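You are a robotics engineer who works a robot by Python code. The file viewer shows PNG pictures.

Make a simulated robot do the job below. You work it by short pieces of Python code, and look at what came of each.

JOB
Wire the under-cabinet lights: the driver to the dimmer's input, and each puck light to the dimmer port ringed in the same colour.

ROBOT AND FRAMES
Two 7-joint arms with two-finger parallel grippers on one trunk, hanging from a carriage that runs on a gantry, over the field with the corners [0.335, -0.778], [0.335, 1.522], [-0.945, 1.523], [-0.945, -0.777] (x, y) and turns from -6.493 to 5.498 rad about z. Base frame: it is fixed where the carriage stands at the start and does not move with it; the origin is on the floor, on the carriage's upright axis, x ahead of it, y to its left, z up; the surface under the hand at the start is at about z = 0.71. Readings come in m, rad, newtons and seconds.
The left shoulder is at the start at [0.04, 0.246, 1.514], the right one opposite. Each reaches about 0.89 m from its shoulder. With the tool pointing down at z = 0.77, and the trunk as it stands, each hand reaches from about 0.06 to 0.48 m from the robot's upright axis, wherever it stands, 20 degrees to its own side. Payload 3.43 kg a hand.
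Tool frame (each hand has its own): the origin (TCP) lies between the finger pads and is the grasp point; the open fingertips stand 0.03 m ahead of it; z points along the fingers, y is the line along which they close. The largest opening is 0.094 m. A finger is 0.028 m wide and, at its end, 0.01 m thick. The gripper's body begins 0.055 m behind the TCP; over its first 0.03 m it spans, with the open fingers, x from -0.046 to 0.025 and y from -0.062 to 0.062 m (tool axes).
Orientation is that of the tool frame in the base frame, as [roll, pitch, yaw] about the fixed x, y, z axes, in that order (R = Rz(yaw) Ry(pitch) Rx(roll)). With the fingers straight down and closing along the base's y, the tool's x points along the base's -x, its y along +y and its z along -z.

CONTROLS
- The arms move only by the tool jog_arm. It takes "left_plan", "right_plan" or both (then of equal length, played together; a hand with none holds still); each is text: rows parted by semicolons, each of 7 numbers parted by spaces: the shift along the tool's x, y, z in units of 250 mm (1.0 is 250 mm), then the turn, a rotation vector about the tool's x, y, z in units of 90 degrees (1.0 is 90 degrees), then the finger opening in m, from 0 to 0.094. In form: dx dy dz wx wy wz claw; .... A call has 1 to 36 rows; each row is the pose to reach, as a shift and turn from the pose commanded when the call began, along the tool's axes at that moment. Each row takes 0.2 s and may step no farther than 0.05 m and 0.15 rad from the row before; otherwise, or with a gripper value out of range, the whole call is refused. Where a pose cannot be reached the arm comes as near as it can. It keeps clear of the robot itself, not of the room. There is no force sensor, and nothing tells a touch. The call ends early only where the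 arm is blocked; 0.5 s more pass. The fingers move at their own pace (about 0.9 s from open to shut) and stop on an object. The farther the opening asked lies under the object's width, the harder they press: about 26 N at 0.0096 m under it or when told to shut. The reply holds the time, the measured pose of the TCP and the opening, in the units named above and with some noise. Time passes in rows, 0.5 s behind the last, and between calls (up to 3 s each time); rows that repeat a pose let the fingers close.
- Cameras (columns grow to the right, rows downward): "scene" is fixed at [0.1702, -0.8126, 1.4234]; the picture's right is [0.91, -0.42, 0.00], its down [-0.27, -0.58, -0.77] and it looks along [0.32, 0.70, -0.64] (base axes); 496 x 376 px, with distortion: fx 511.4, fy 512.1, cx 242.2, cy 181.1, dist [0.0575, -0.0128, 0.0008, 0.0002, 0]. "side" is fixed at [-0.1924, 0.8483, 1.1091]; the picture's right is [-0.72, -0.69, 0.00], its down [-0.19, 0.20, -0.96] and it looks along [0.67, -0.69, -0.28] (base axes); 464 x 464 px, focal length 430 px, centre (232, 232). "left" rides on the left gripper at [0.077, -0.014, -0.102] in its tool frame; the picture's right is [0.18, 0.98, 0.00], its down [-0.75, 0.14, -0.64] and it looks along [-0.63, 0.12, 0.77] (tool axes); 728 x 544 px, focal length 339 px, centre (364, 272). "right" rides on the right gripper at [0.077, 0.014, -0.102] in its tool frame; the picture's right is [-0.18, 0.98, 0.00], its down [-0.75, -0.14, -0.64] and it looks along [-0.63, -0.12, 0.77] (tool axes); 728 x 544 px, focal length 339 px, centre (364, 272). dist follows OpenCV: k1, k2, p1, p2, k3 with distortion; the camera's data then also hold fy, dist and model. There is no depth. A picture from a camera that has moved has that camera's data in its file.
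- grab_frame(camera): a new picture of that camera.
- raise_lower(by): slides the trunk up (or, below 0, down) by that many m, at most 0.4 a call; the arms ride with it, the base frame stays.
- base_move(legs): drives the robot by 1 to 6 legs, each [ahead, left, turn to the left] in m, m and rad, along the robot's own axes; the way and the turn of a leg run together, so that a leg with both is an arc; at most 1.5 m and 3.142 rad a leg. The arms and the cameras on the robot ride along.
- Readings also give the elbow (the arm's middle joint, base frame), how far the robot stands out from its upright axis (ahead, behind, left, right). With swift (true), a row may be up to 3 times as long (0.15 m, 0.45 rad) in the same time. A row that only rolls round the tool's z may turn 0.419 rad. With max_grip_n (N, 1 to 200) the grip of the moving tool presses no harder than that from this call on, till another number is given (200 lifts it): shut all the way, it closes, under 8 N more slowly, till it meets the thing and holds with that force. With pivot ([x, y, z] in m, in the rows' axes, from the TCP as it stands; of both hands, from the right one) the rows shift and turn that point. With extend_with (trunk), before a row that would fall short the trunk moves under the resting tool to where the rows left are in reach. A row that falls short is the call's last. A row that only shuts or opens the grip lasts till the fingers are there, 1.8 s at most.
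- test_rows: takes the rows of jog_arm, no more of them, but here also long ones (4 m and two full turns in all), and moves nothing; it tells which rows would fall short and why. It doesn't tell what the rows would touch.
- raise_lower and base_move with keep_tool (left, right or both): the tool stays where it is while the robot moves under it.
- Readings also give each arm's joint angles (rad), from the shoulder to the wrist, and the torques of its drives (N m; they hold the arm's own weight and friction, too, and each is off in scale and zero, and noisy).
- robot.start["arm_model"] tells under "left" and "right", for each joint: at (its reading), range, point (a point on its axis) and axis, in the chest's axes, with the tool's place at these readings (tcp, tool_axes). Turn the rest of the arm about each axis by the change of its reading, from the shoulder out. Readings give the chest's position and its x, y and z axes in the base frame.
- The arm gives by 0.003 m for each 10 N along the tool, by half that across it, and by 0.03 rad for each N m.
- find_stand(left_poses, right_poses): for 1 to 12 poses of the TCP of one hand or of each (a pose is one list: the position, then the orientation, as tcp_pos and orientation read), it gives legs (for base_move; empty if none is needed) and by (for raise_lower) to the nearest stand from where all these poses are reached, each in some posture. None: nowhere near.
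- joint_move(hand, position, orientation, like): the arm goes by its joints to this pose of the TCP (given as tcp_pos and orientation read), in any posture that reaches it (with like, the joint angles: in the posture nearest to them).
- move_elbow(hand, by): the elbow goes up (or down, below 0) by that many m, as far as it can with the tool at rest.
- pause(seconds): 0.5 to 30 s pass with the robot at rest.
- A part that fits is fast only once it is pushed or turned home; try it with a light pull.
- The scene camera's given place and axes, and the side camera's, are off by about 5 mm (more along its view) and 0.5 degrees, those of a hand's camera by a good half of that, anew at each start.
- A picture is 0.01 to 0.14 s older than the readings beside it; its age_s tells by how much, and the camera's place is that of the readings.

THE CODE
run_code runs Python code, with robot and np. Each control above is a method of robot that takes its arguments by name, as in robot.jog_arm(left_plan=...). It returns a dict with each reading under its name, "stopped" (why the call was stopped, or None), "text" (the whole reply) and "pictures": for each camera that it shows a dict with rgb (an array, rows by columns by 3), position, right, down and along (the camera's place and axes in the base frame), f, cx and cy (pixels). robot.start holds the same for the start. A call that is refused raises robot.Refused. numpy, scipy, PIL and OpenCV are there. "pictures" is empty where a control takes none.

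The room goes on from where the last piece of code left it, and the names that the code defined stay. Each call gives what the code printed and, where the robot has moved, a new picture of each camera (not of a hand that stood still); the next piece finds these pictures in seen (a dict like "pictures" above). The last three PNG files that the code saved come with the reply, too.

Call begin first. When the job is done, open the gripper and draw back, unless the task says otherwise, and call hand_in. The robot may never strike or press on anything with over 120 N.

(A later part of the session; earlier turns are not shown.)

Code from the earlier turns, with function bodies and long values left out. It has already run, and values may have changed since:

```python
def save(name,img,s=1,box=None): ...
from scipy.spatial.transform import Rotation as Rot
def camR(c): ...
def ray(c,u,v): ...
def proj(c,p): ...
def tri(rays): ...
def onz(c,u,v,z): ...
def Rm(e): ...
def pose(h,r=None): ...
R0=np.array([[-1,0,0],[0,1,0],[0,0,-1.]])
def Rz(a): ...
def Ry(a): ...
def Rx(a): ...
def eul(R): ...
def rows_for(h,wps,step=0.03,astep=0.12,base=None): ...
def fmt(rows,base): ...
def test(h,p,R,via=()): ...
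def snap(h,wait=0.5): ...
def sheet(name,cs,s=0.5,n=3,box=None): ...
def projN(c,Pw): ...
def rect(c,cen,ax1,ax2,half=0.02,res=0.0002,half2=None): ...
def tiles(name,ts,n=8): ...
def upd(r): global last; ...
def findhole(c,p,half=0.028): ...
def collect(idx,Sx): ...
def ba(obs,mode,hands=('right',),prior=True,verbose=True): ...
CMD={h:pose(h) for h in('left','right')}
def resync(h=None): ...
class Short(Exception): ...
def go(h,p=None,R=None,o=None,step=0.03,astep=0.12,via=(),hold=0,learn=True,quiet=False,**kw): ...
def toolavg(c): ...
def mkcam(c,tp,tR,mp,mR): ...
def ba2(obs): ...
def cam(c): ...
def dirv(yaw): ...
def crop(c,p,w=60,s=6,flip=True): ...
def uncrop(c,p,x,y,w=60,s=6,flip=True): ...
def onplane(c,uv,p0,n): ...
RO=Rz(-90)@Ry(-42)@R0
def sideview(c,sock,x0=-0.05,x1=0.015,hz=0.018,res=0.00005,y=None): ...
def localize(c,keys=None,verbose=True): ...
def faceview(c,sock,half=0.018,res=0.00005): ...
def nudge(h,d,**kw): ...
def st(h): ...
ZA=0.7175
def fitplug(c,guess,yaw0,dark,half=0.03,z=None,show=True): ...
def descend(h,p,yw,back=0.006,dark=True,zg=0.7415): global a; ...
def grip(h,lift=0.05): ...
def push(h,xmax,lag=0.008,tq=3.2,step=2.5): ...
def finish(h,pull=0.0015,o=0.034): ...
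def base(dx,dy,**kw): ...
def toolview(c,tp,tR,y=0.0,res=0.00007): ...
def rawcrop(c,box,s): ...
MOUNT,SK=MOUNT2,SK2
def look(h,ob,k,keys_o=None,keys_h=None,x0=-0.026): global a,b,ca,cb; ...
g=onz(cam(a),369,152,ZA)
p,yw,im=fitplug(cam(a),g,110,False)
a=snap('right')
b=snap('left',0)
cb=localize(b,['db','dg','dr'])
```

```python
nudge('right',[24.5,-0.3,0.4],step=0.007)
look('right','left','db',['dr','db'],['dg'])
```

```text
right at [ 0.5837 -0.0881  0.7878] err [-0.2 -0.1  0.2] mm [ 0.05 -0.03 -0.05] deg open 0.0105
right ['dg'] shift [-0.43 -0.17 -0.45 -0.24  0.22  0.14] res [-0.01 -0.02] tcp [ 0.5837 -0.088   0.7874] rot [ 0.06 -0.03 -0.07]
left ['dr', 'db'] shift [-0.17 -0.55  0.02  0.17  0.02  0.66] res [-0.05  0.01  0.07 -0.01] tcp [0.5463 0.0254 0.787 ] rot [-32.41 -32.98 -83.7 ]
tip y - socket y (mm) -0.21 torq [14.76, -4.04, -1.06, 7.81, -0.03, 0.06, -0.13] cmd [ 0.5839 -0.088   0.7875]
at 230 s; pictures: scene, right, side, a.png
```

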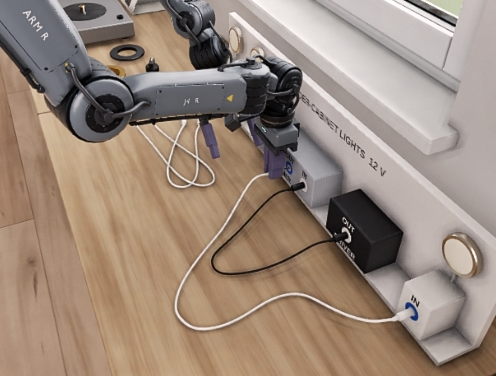

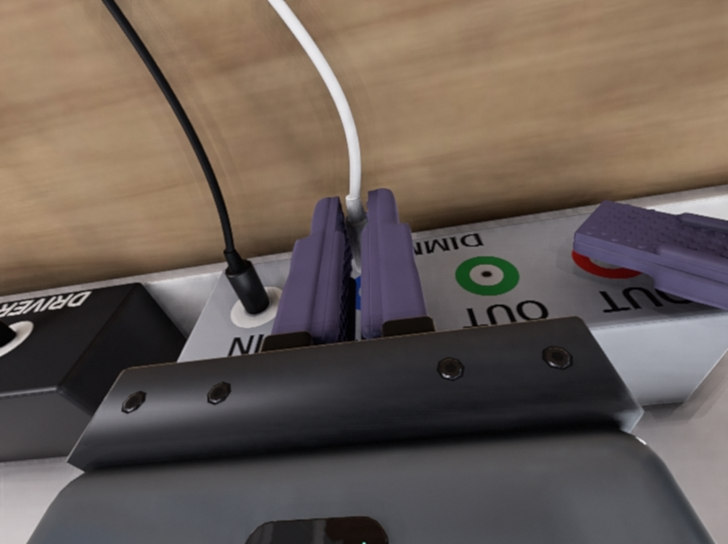

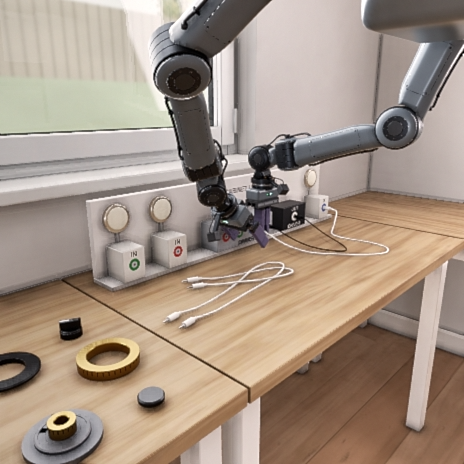

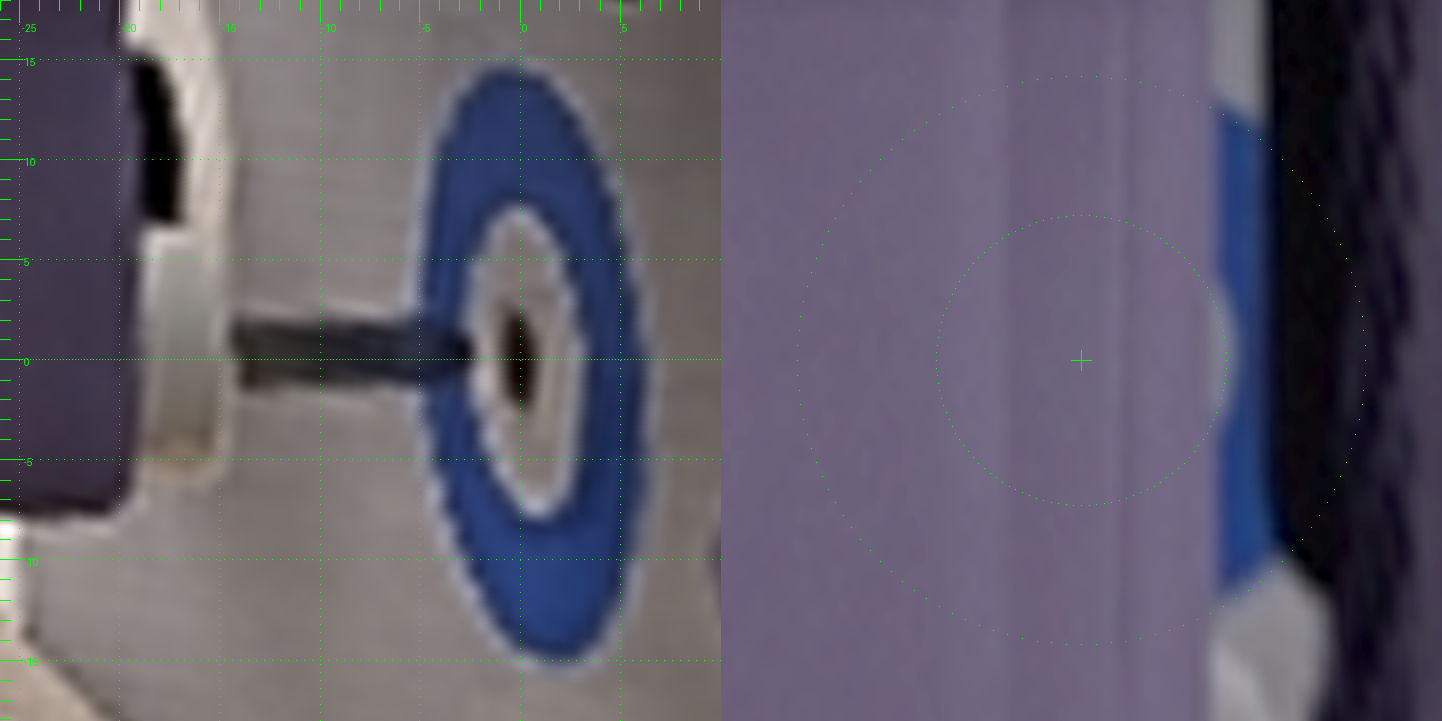

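```python
def insert(h):
    push(h,0.594,lag=0.005,tq=1.6)
    if pose(h)[0][0]<0.5905: print('NOT ENTERED'); return False
    push(h,0.612,lag=0.0078,tq=3.1); return True
nudge('right',[1,0,-0.2])
insert('right')
look('right','left','db',['dr'],['dg'])
```

```text
right at [ 0.5859 -0.0882  0.7879] err [ 1.  -0.2  0.6] mm [ 0.05 -0.03 -0.05] deg open 0.0105
cmd 0.5874 meas [ 0.588  -0.088   0.7881] tq [0.15, -0.04, -0.09] open 0.0105
cmd 0.5899 meas [ 0.5891 -0.0866  0.7859] tq [-0.1, 0.29, -0.16] open 0.0105
cmd 0.5924 meas [ 0.5915 -0.0886  0.7876] tq [0.06, 0.74, -0.11] open 0.0105
cmd 0.5949 meas [ 0.5944 -0.0879  0.7856] tq [0.25, 0.59, -0.18] open 0.0105
cmd 0.5974 meas [ 0.5949 -0.0882  0.7865] tq [0.31, 1.03, -0.11] open 0.0105
cmd 0.5999 meas [ 0.5958 -0.0877  0.7875] tq [0.52, 1.57, 0.02] open 0.0105
cmd 0.6024 meas [ 0.5966 -0.0878  0.7866] tq [0.43, 1.9, -0.1] open 0.0105
cmd 0.6049 meas [ 0.5995 -0.0886  0.7867] tq [0.41, 1.69, -0.08] open 0.0107
cmd 0.6074 meas [ 0.5997 -0.0885  0.7867] tq [0.53, 2.34, 0.0] open 0.0107
cmd 0.6099 meas [ 0.5998 -0.0885  0.7866] tq [0.49, 3.04, -0.1] open 0.0108
right ['dg'] shift [ 0.28  0.73  0.44  0.35 -0.13 -0.01] res [0.03 0.01] tcp [ 0.6006 -0.0879  0.787 ] rot [0.05 0.94 0.01]
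left ['dr'] shift [ 0.16  0.16 -0.11  0.03  0.04  0.1 ] res [ 0.01 -0.  ] tcp [0.5428 0.0254 0.7858] rot [-32.42 -32.95 -83.68]
tip y - socket y (mm) -0.10 torq [21.7, -2.16, 0.42, 9.1, 0.63, 3.14, -0.04] cmd [ 0.6099 -0.088   0.7873]
at 236 s; pictures: scene, right, left, side, a.png
```

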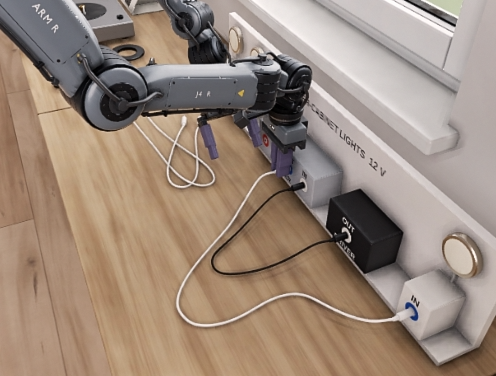

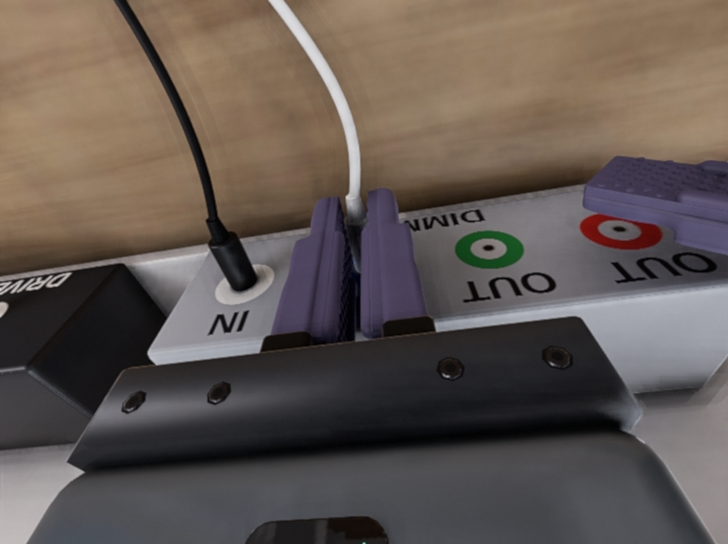

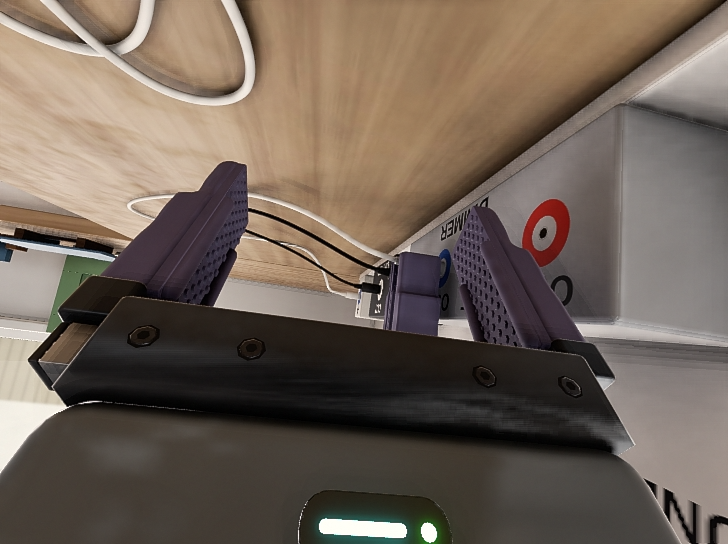

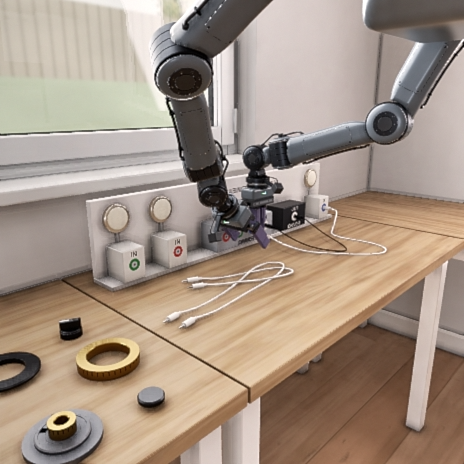

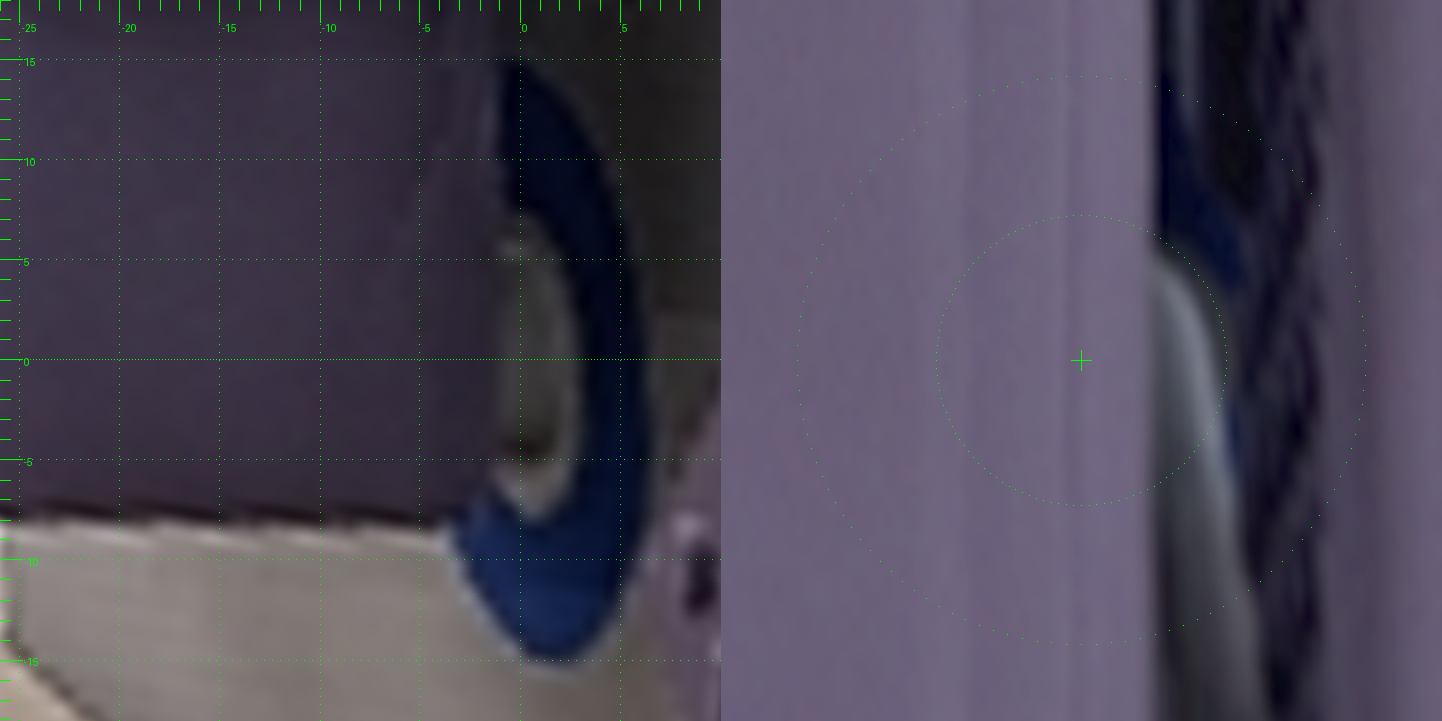

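```python
nudge('right',[2,0,0]); st('right')
finish('right',pull=0.002)
look('right','left','db',['dr'],['dg'],x0=-0.03)
```

```text
right at [ 0.601  -0.0876  0.7872] err [-10.9   0.4  -0.1] mm [-0.02  1.29  0.08] deg open 0.0108
    cmd x 0.6119  tq [0.57, 3.75]
cmd 0.6016 meas [ 0.6006 -0.0875  0.7868] tq [0.23, 0.81, -0.14]
cmd 0.5986 meas [ 0.5992 -0.0877  0.7853] tq [0.0, -0.53, -0.09]
cmd 0.6026 meas [ 0.5993 -0.0876  0.7854] tq [0.2, 0.5, -0.12]
right at [ 0.6021 -0.0885  0.7877] err [-0.5 -0.5  0.3] mm [-0.19 -0.14 -0.16] deg open 0.0339
right at [ 0.593  -0.0869  0.8365] err [ 0.4  1.1 -0.9] mm [-0.19 -0.14 -0.16] deg open 0.0339
right ['dg'] shift [-0.14 -0.45 -0.18 -0.35  0.12 -0.04] res [-0.02 -0.01] tcp [ 0.5925 -0.0876  0.836 ] rot [-0.17 -0.16 -0.08]
left ['dr'] shift [-0.66 -0.53  0.15 -0.11  0.04 -0.34] res [-0.03  0.  ] tcp [0.5464 0.0252 0.7868] rot [-32.35 -33.07 -83.71]
tip y - socket y (mm) 0.01 torq [15.06, -4.55, -1.12, 7.71, 0.05, -0.03, -0.02] cmd [ 0.5926 -0.088   0.8374]
at 242 s; pictures: scene, right, left, side, a.png
```

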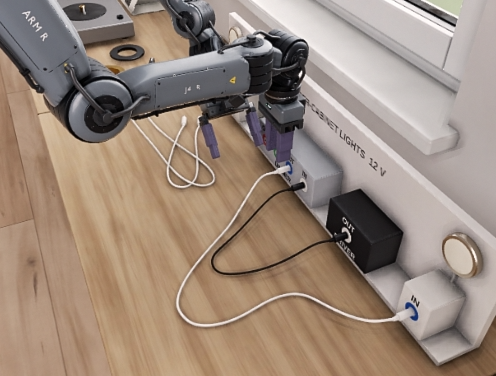

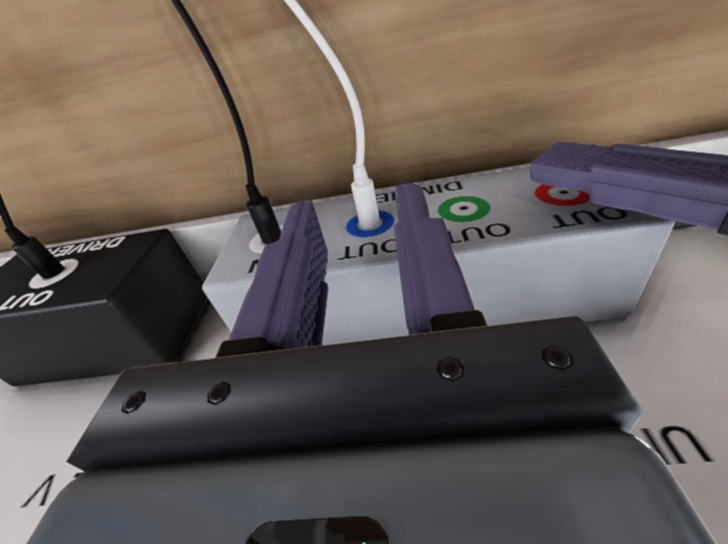

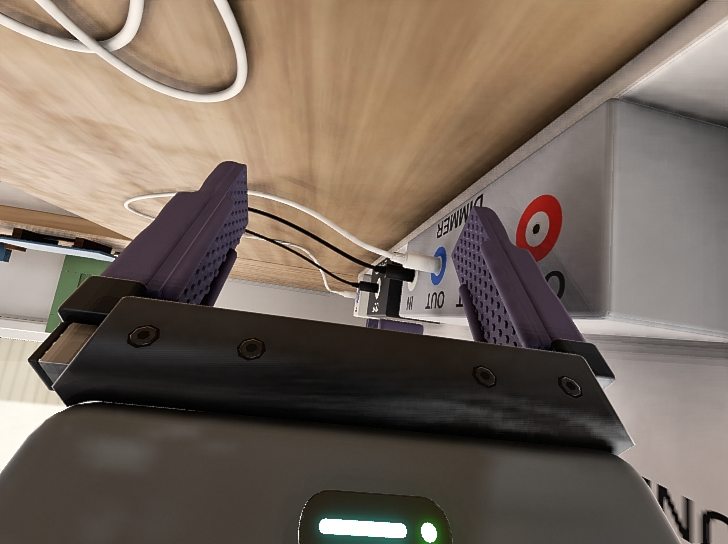

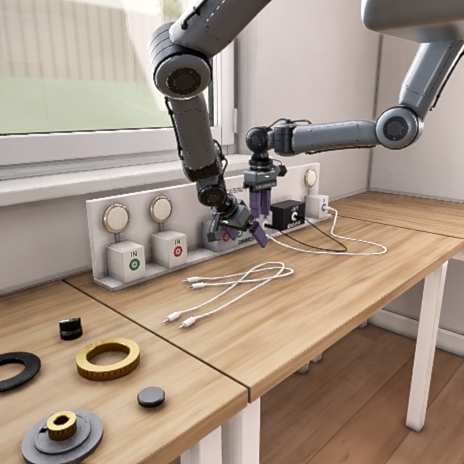

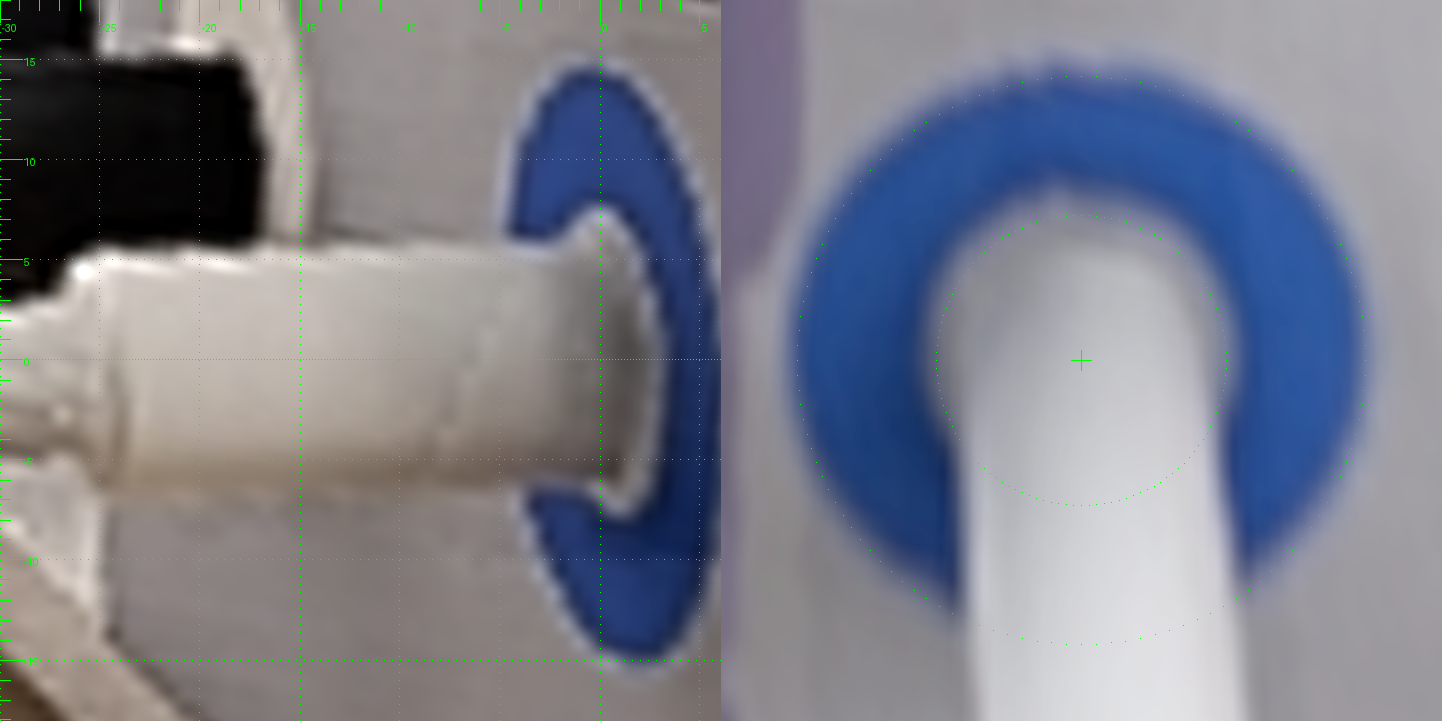

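```python
go('left',[0.51,0.27,0.87],RO,via=[([0.535,0.06,0.83],RO)])
go('right',[0.45,-0.04,0.86],Rz(80)@R0,via=[([0.55,-0.088,0.86],R0)])
base(-0.04,0.30)
go('right',[0.421,0.383,0.81],Rz(80)@R0)
a=snap('right')
```

```text
left at [0.5097 0.2706 0.8703] err [-0.3  0.6  0.3] mm [-0.06  0.15  0.16] deg open 0.0938
right at [ 0.4497 -0.0394  0.86  ] err [-0.3  0.6  0. ] mm [0.24 0.05 0.02] deg open 0.0339
chest [0.0493, 0.3449, 1.3867] [0.0469, 0.3439, 0.004] L [0.4704 0.5676 0.8696] R [0.4104 0.2564 0.8589]
right at [0.4201 0.383  0.8103] err [-0.9  0.   0.3] mm [-0.2  -0.17  0.13] deg open 0.0339
at 252 s; pictures: scene, right, left, side
```

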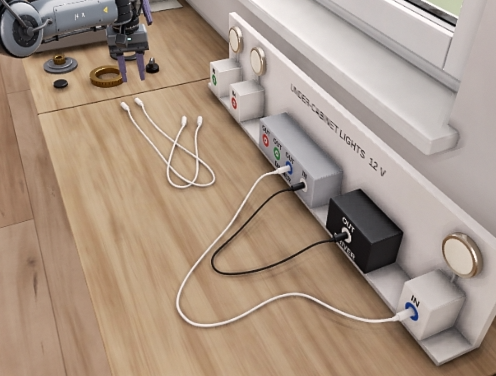

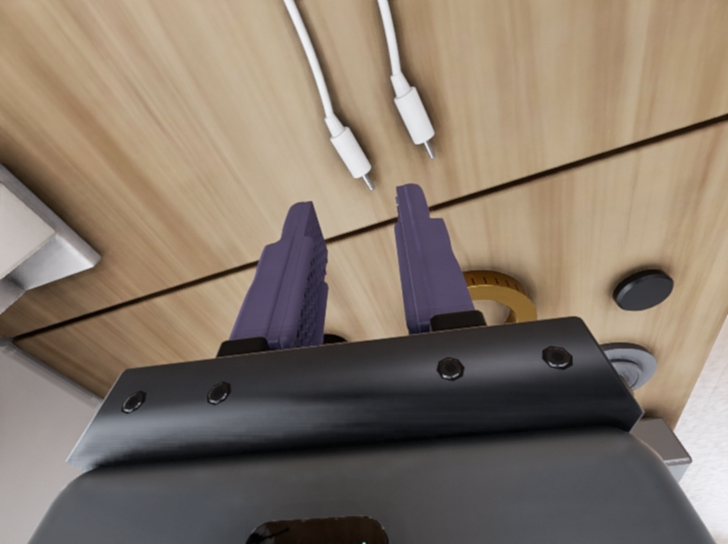

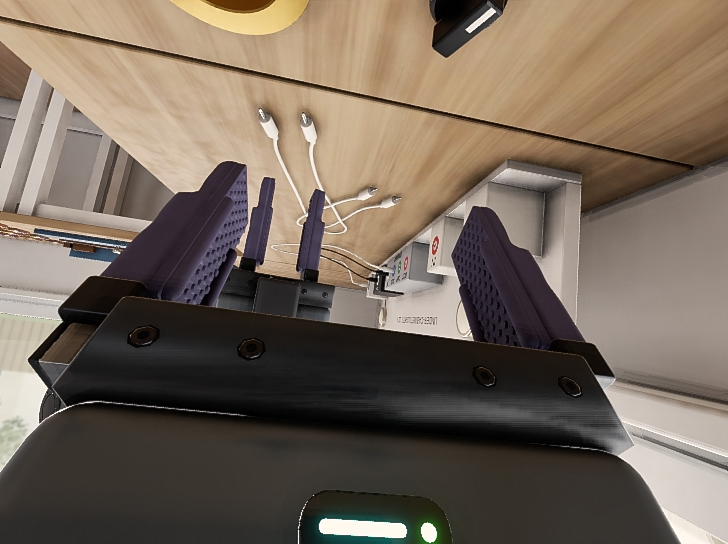

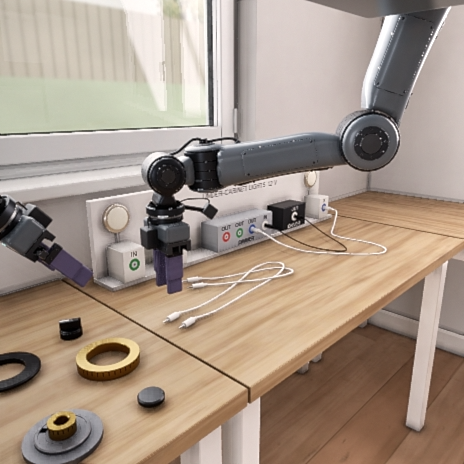

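```python
g=onz(cam(a),351,153,ZA)
p,yw,im=fitplug(cam(a),g,102,False)
pm,ywm=descend('right',p,yw,back=0.007,dark=False,zg=0.741)
```

```text
plug [0.4234 0.3754 0.7175] yaw 99.9 L 32.9 W 13.2
right at [0.4232 0.3679 0.7695] err [-1.4 -0.6  1.5] mm [0.23 0.01 0.09] deg open 0.0339
plug [0.4235 0.375  0.7175] yaw 99.7 L 34.6 W 12.9
right at [0.4229 0.3692 0.7408] err [-2.   1.  -0.2] mm [ 0.28  0.08 -0.  ] deg open 0.0339
at 255 s; pictures: scene, right, side, a.png
```

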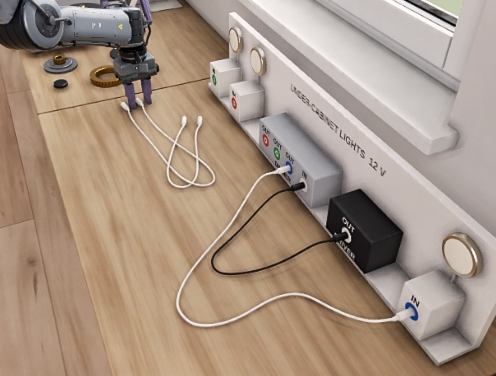

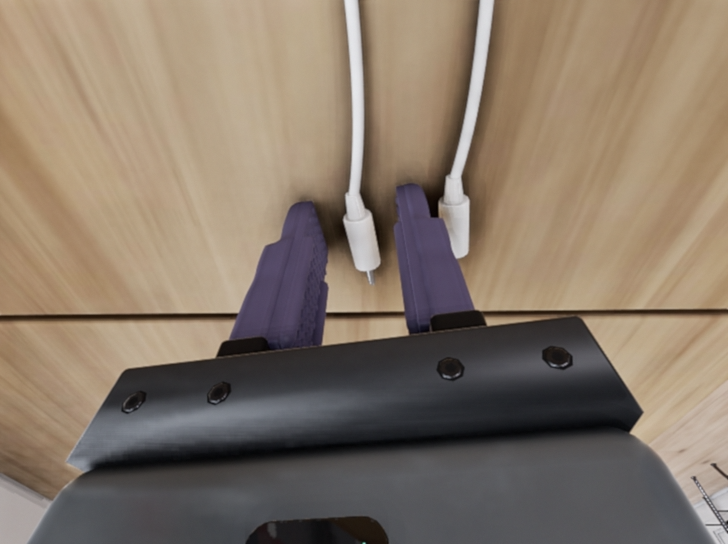

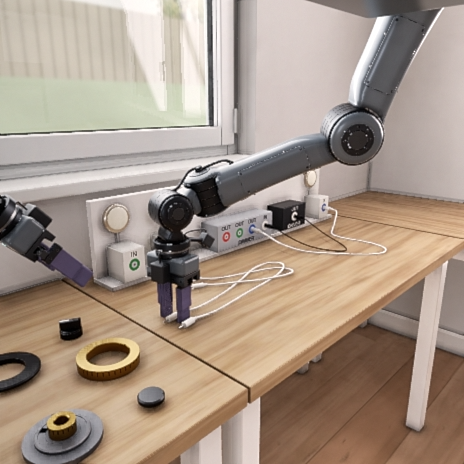

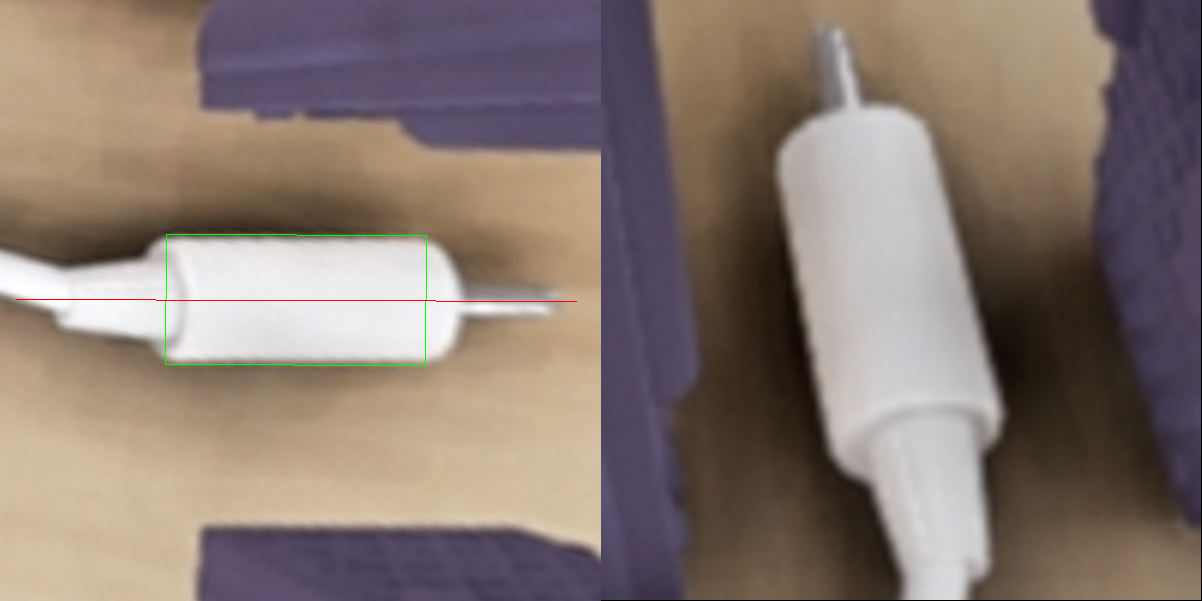

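```python
grip('right',0.02)
go('left',[0.47,0.70,0.90],RO)
go('right',[0.445,0.49,0.87],Rz(88)@R0,step=0.012)
```

```text
right at [0.4231 0.3694 0.741 ] err [-1.8  1.2  0. ] mm [-0.21  0.23  0.17] deg open 0.0104
right at [0.4244 0.3685 0.7616] err [-0.5  0.3  0.6] mm [-0.21  0.23  0.06] deg open 0.0104
left at [0.4688 0.7013 0.9006] err [-1.2  1.3  0.6] mm [-0.06  0.15  0.05] deg open 0.0938
right at [0.4444 0.4912 0.87  ] err [-0.6  1.2  0. ] mm [-0.06  0.04  0.15] deg open 0.0104
at 264 s; pictures: scene, right, left, side
```

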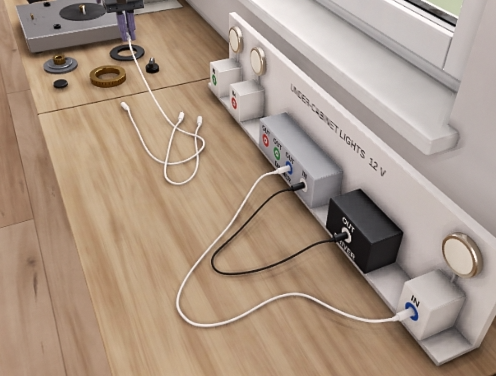

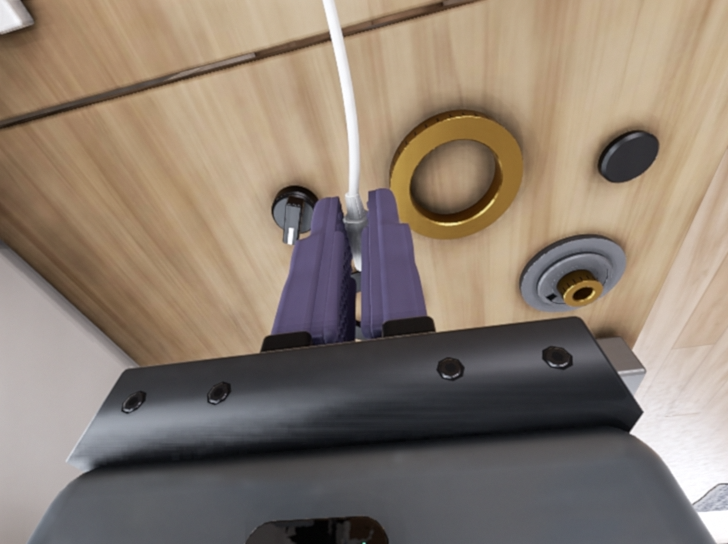

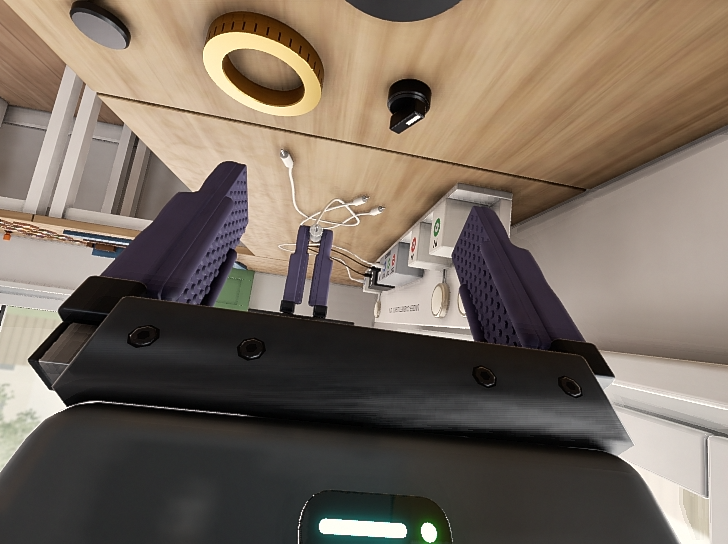

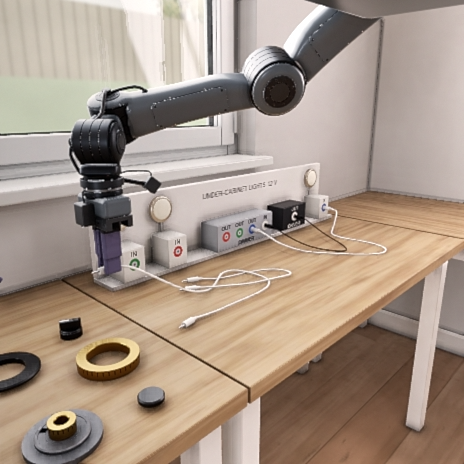

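```python
def zoom():
    save('a.png',seen['scene']['rgb'],7,(100,60,240,210)); save('b.png',seen['side']['rgb'],8,(150,240,310,340))
zoom()
```

```text
at 264 s; pictures: a.png, b.png
```

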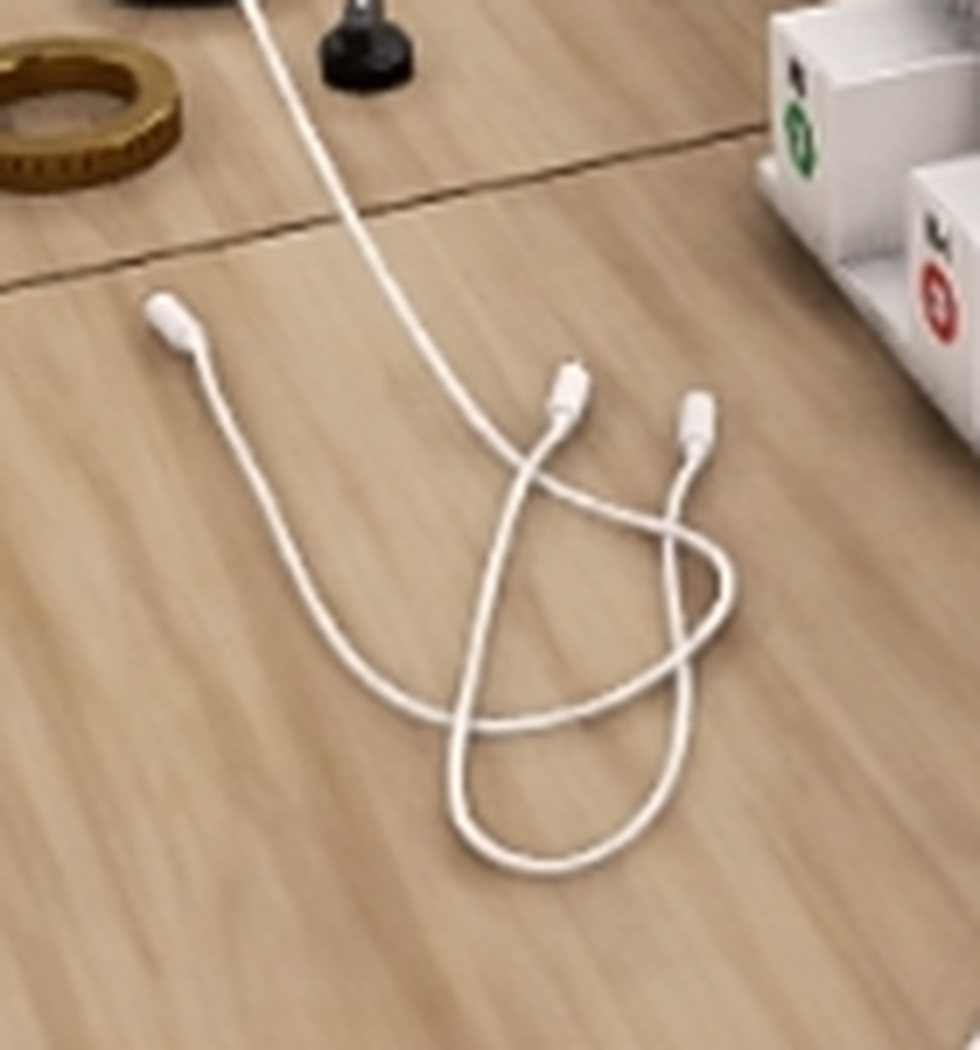

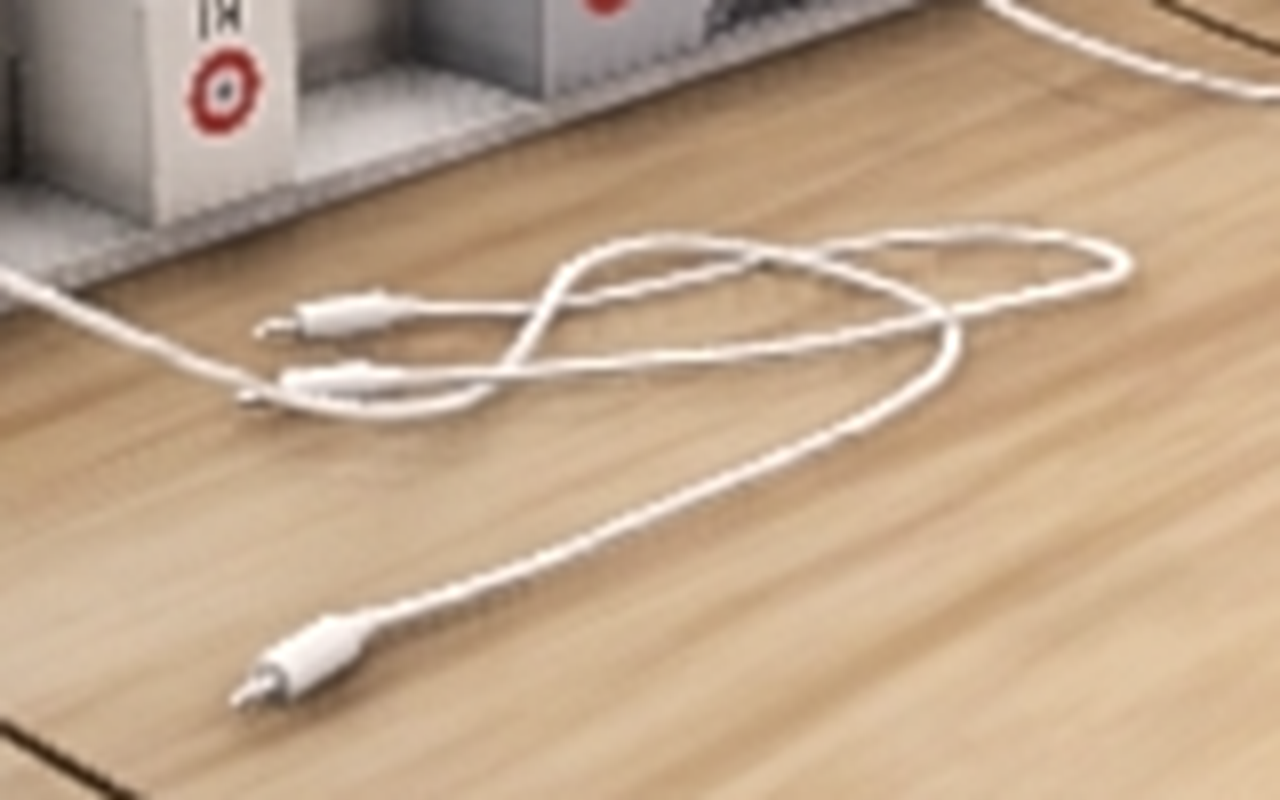

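```python
go('right',[0.27,0.55,0.86],Rz(110)@R0,via=[([0.36,0.50,0.86],Rz(100)@R0)],step=0.012)
```

```text
NOTE: right hand out of reach, approached as far as the arm can: row 15 (row 15: the arm would meet the robot's body; short by 0.011 m and 0.017 rad)
clock: 268.6
left_tcp_pos: [0.47, 0.7005, 0.901]
left_orientation: [-3.138, 0.731, 1.574]
left_opening: 0.0938
left_joint angles: [1.271, 1.098, -2.094, 1.422, -0.478, 0.651, 0.449]
left_joint torques: [20.28, 2.9, 5.21, 2.03, 0.26, 0.23, 0.1]
left_elbow: [0.2544, 0.8835, 1.3217]
right_tcp_pos: [0.3, 0.5353, 0.8596]
right_orientation: [3.139, -0.002, -1.281]
right_opening: 0.0104
right_joint angles: [0.897, -0.393, -1.782, 1.059, -1.309, -0.565, 1.154]
right_joint torques: [13.69, -11.14, 5.56, 3.1, 0.07, 0.07, -0.05]
right_elbow: [0.3215, 0.2563, 1.195]
right hand out of reach, approached as far as the arm can: row 15 (row 15: the arm would meet the robot's body; short by 0.011 m and 0.017 rad)
right joints allow a turn about the tool's z of: [0.0, -4.189]
trunk travel left (down, up): [-0.54, 0.241]
robot x, y, heading: [0.0469, 0.3443, 0.004]
stands out: [0.482, 0.094, 0.609, 0.321]
chest position: [0.0495, 0.3462, 1.3886]
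chest axes: [[1.0, -0.0007, 0.0001], [0.0007, 1.0, -0.0002], [-0.0001, 0.0002, 1.0]]
Traceback (most recent call last):
  File "code59", line 2, in <module>
    go('right',[0.27,0.55,0.86],Rz(110)@R0,via=[([0.36,0.50,0.86],Rz(100)@R0)],step=0.012)
    ~~^^^^^^^^^^^^^^^^^^^^^^^^^^^^^^^^^^^^^^^^^^^^^^^^^^^^^^^^^^^^^^^^^^^^^^^^^^^^^^^^^^^^
  File "code11", line 18, in go
    resync(h); print(r['text']); raise Short(h)
                                 ^^^^^^^^^^^^^^
Short: right
at 269 s; pictures: scene, right, side
```

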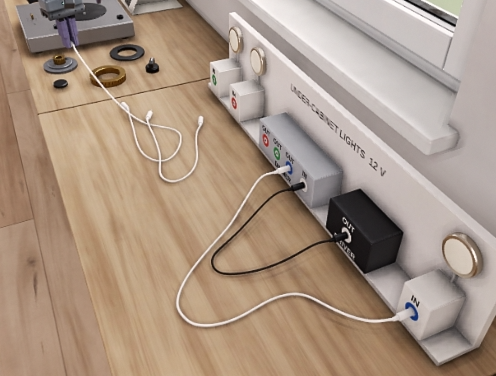

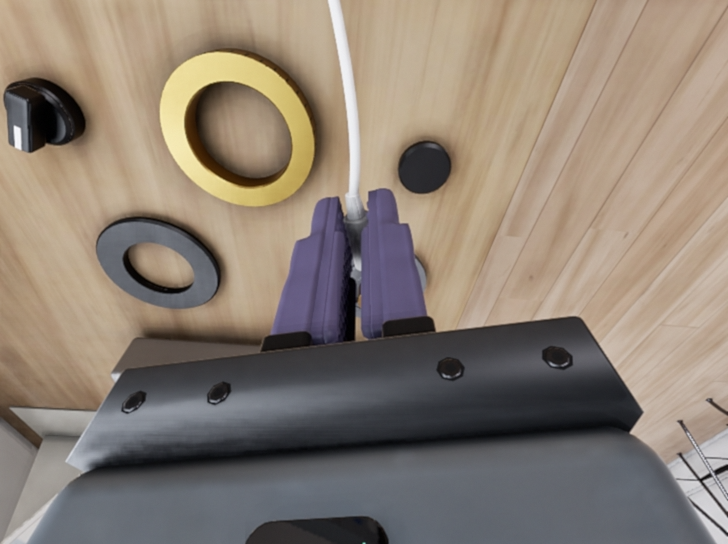

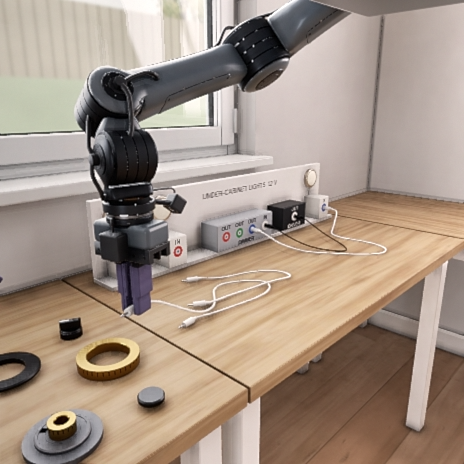

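```python
zoom()
```

```text
at 269 s; pictures: a.png, b.png
```

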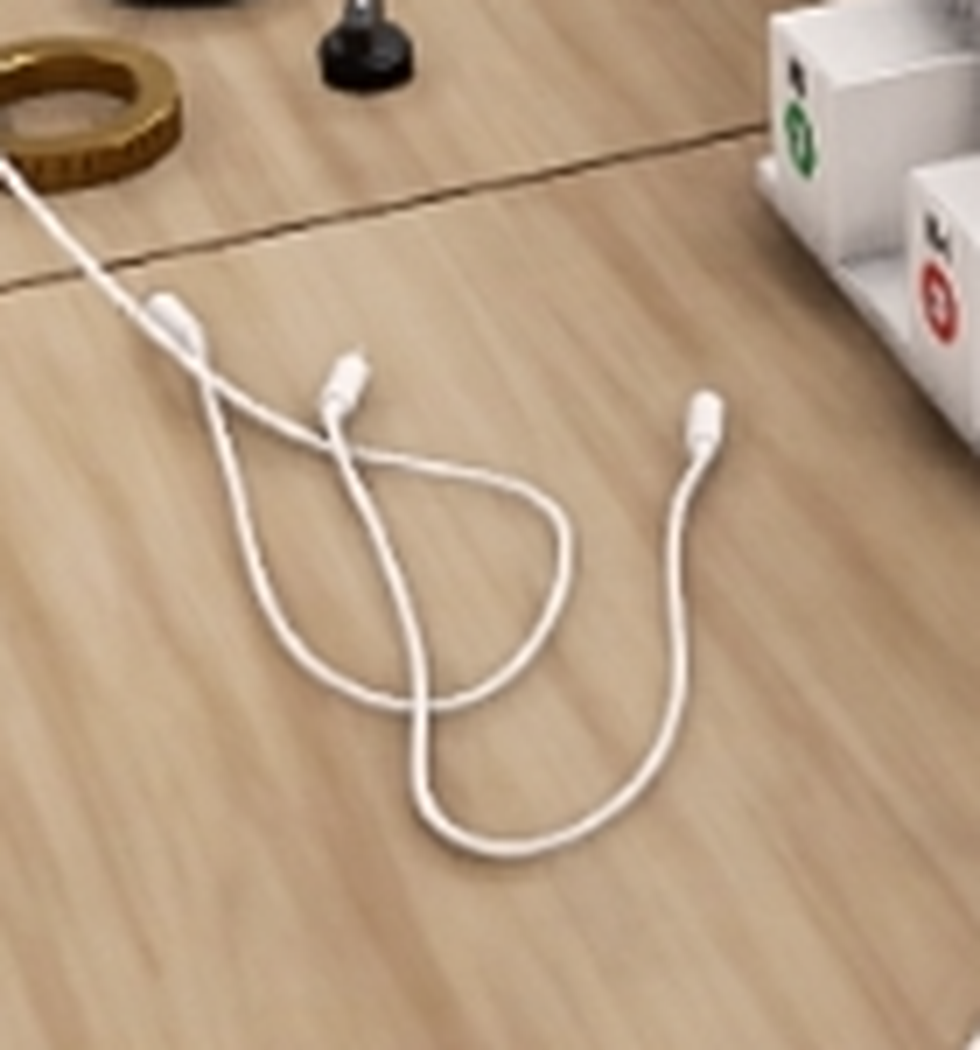

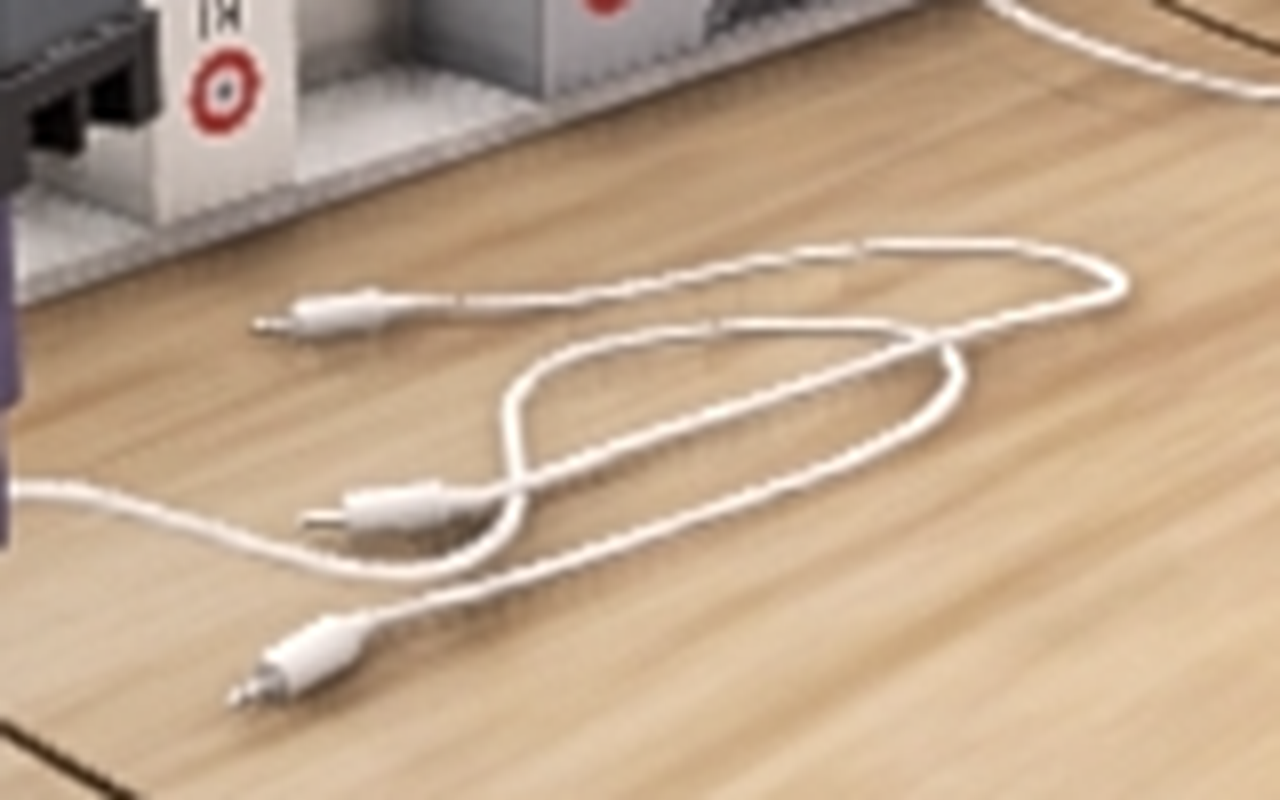

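```python
a=snap('right'); c=cam(a)
for n,uv,z in(('disc',(425,166),0.72),('brass',(237,127),0.73),('knob',(45,115),0.725),('ring',(158,262),0.715)): print(n,onz(c,*uv,z))
for n,uv in dict(C1=(345,380),C2=(705,420),B1=(170,320),x1=(340,447),x2=(420,705),apex=(568,540),Cap=(510,850)).items(): print(n,onz(seen['scene'],100+uv[0]/7,60+uv[1]/7,0.715)+[0.006,-0.002,0])
go('left',[0.52,0.62,0.90],RO)
base(-0.10,0.08,keep_tool='right')
test('right',[0.235,0.47,0.742],Rz(125)@R0)
```

```text
disc [0.2519 0.5508 0.72  ]
brass [0.3816 0.5341 0.73  ]
knob [0.5059 0.5413 0.725 ]
ring [0.4739 0.6677 0.715 ]
C1 [0.4245 0.3032 0.715 ]
C2 [0.5348 0.2239 0.715 ]
B1 [0.3771 0.3702 0.715 ]
x1 [0.4101 0.2612 0.715 ]
x2 [0.3902 0.1043 0.715 ]
apex [0.4648 0.1729 0.715 ]
Cap [0.3931 0.0221 0.715 ]
left at [0.5196 0.6184 0.8999] err [-0.4 -1.6 -0.1] mm [-0.11 -0.15 -0.02] deg open 0.0938
chest [-0.0489, 0.4233, 1.388] [-0.0514, 0.4236, 0.001] L [0.4209 0.6983 0.9003] R [0.3032 0.5332 0.86  ]
right [0.235 0.47  0.742] every row is in reach
at 275 s; pictures: scene, left, side
```

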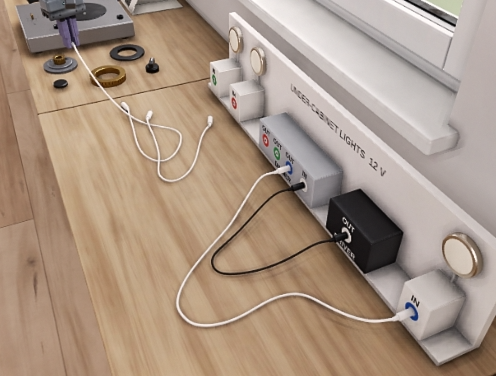

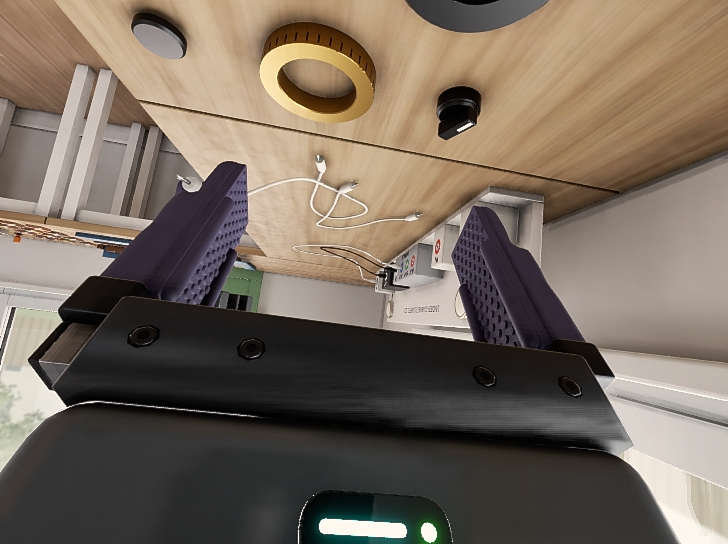

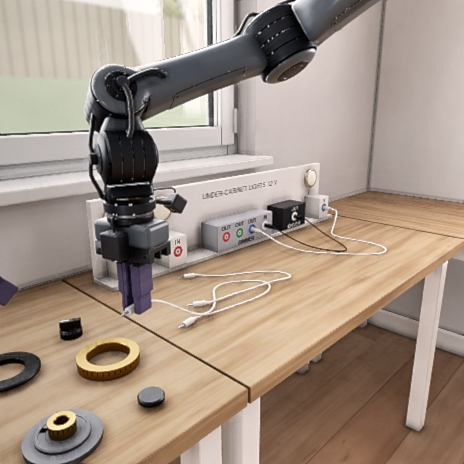

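```python
go('right',[0.255,0.408,0.7425],Rz(133)@R0,via=[([0.25,0.46,0.81],Rz(122)@R0),([0.255,0.41,0.765],Rz(133)@R0)],step=0.012)
go('right',o=0.034,hold=5)
go('right',[0.27,0.39,0.82],step=0.02,via=[([0.255,0.408,0.78],CMD['right'][1])])
go('right',[0.43,0.31,0.82],Rz(70)@R0)
upd(robot.pause(seconds=2))
a=snap('right')
```

```text
right at [0.2534 0.4083 0.7422] err [-1.6  0.3 -0.3] mm [-0.23 -0.17 -0.27] deg open 0.0104
right at [0.2535 0.4082 0.7422] err [-0.7  0.  -0.2] mm [-0.12 -0.08 -0.13] deg open 0.0336
right at [0.2694 0.3896 0.8211] err [-0.6 -0.4  1.1] mm [-0.12 -0.08 -0.13] deg open 0.0336
right at [0.4292 0.3111 0.8207] err [-0.8  1.1  0.7] mm [0.07 0.01 0.05] deg open 0.0336
at 287 s; pictures: scene, right, side
```

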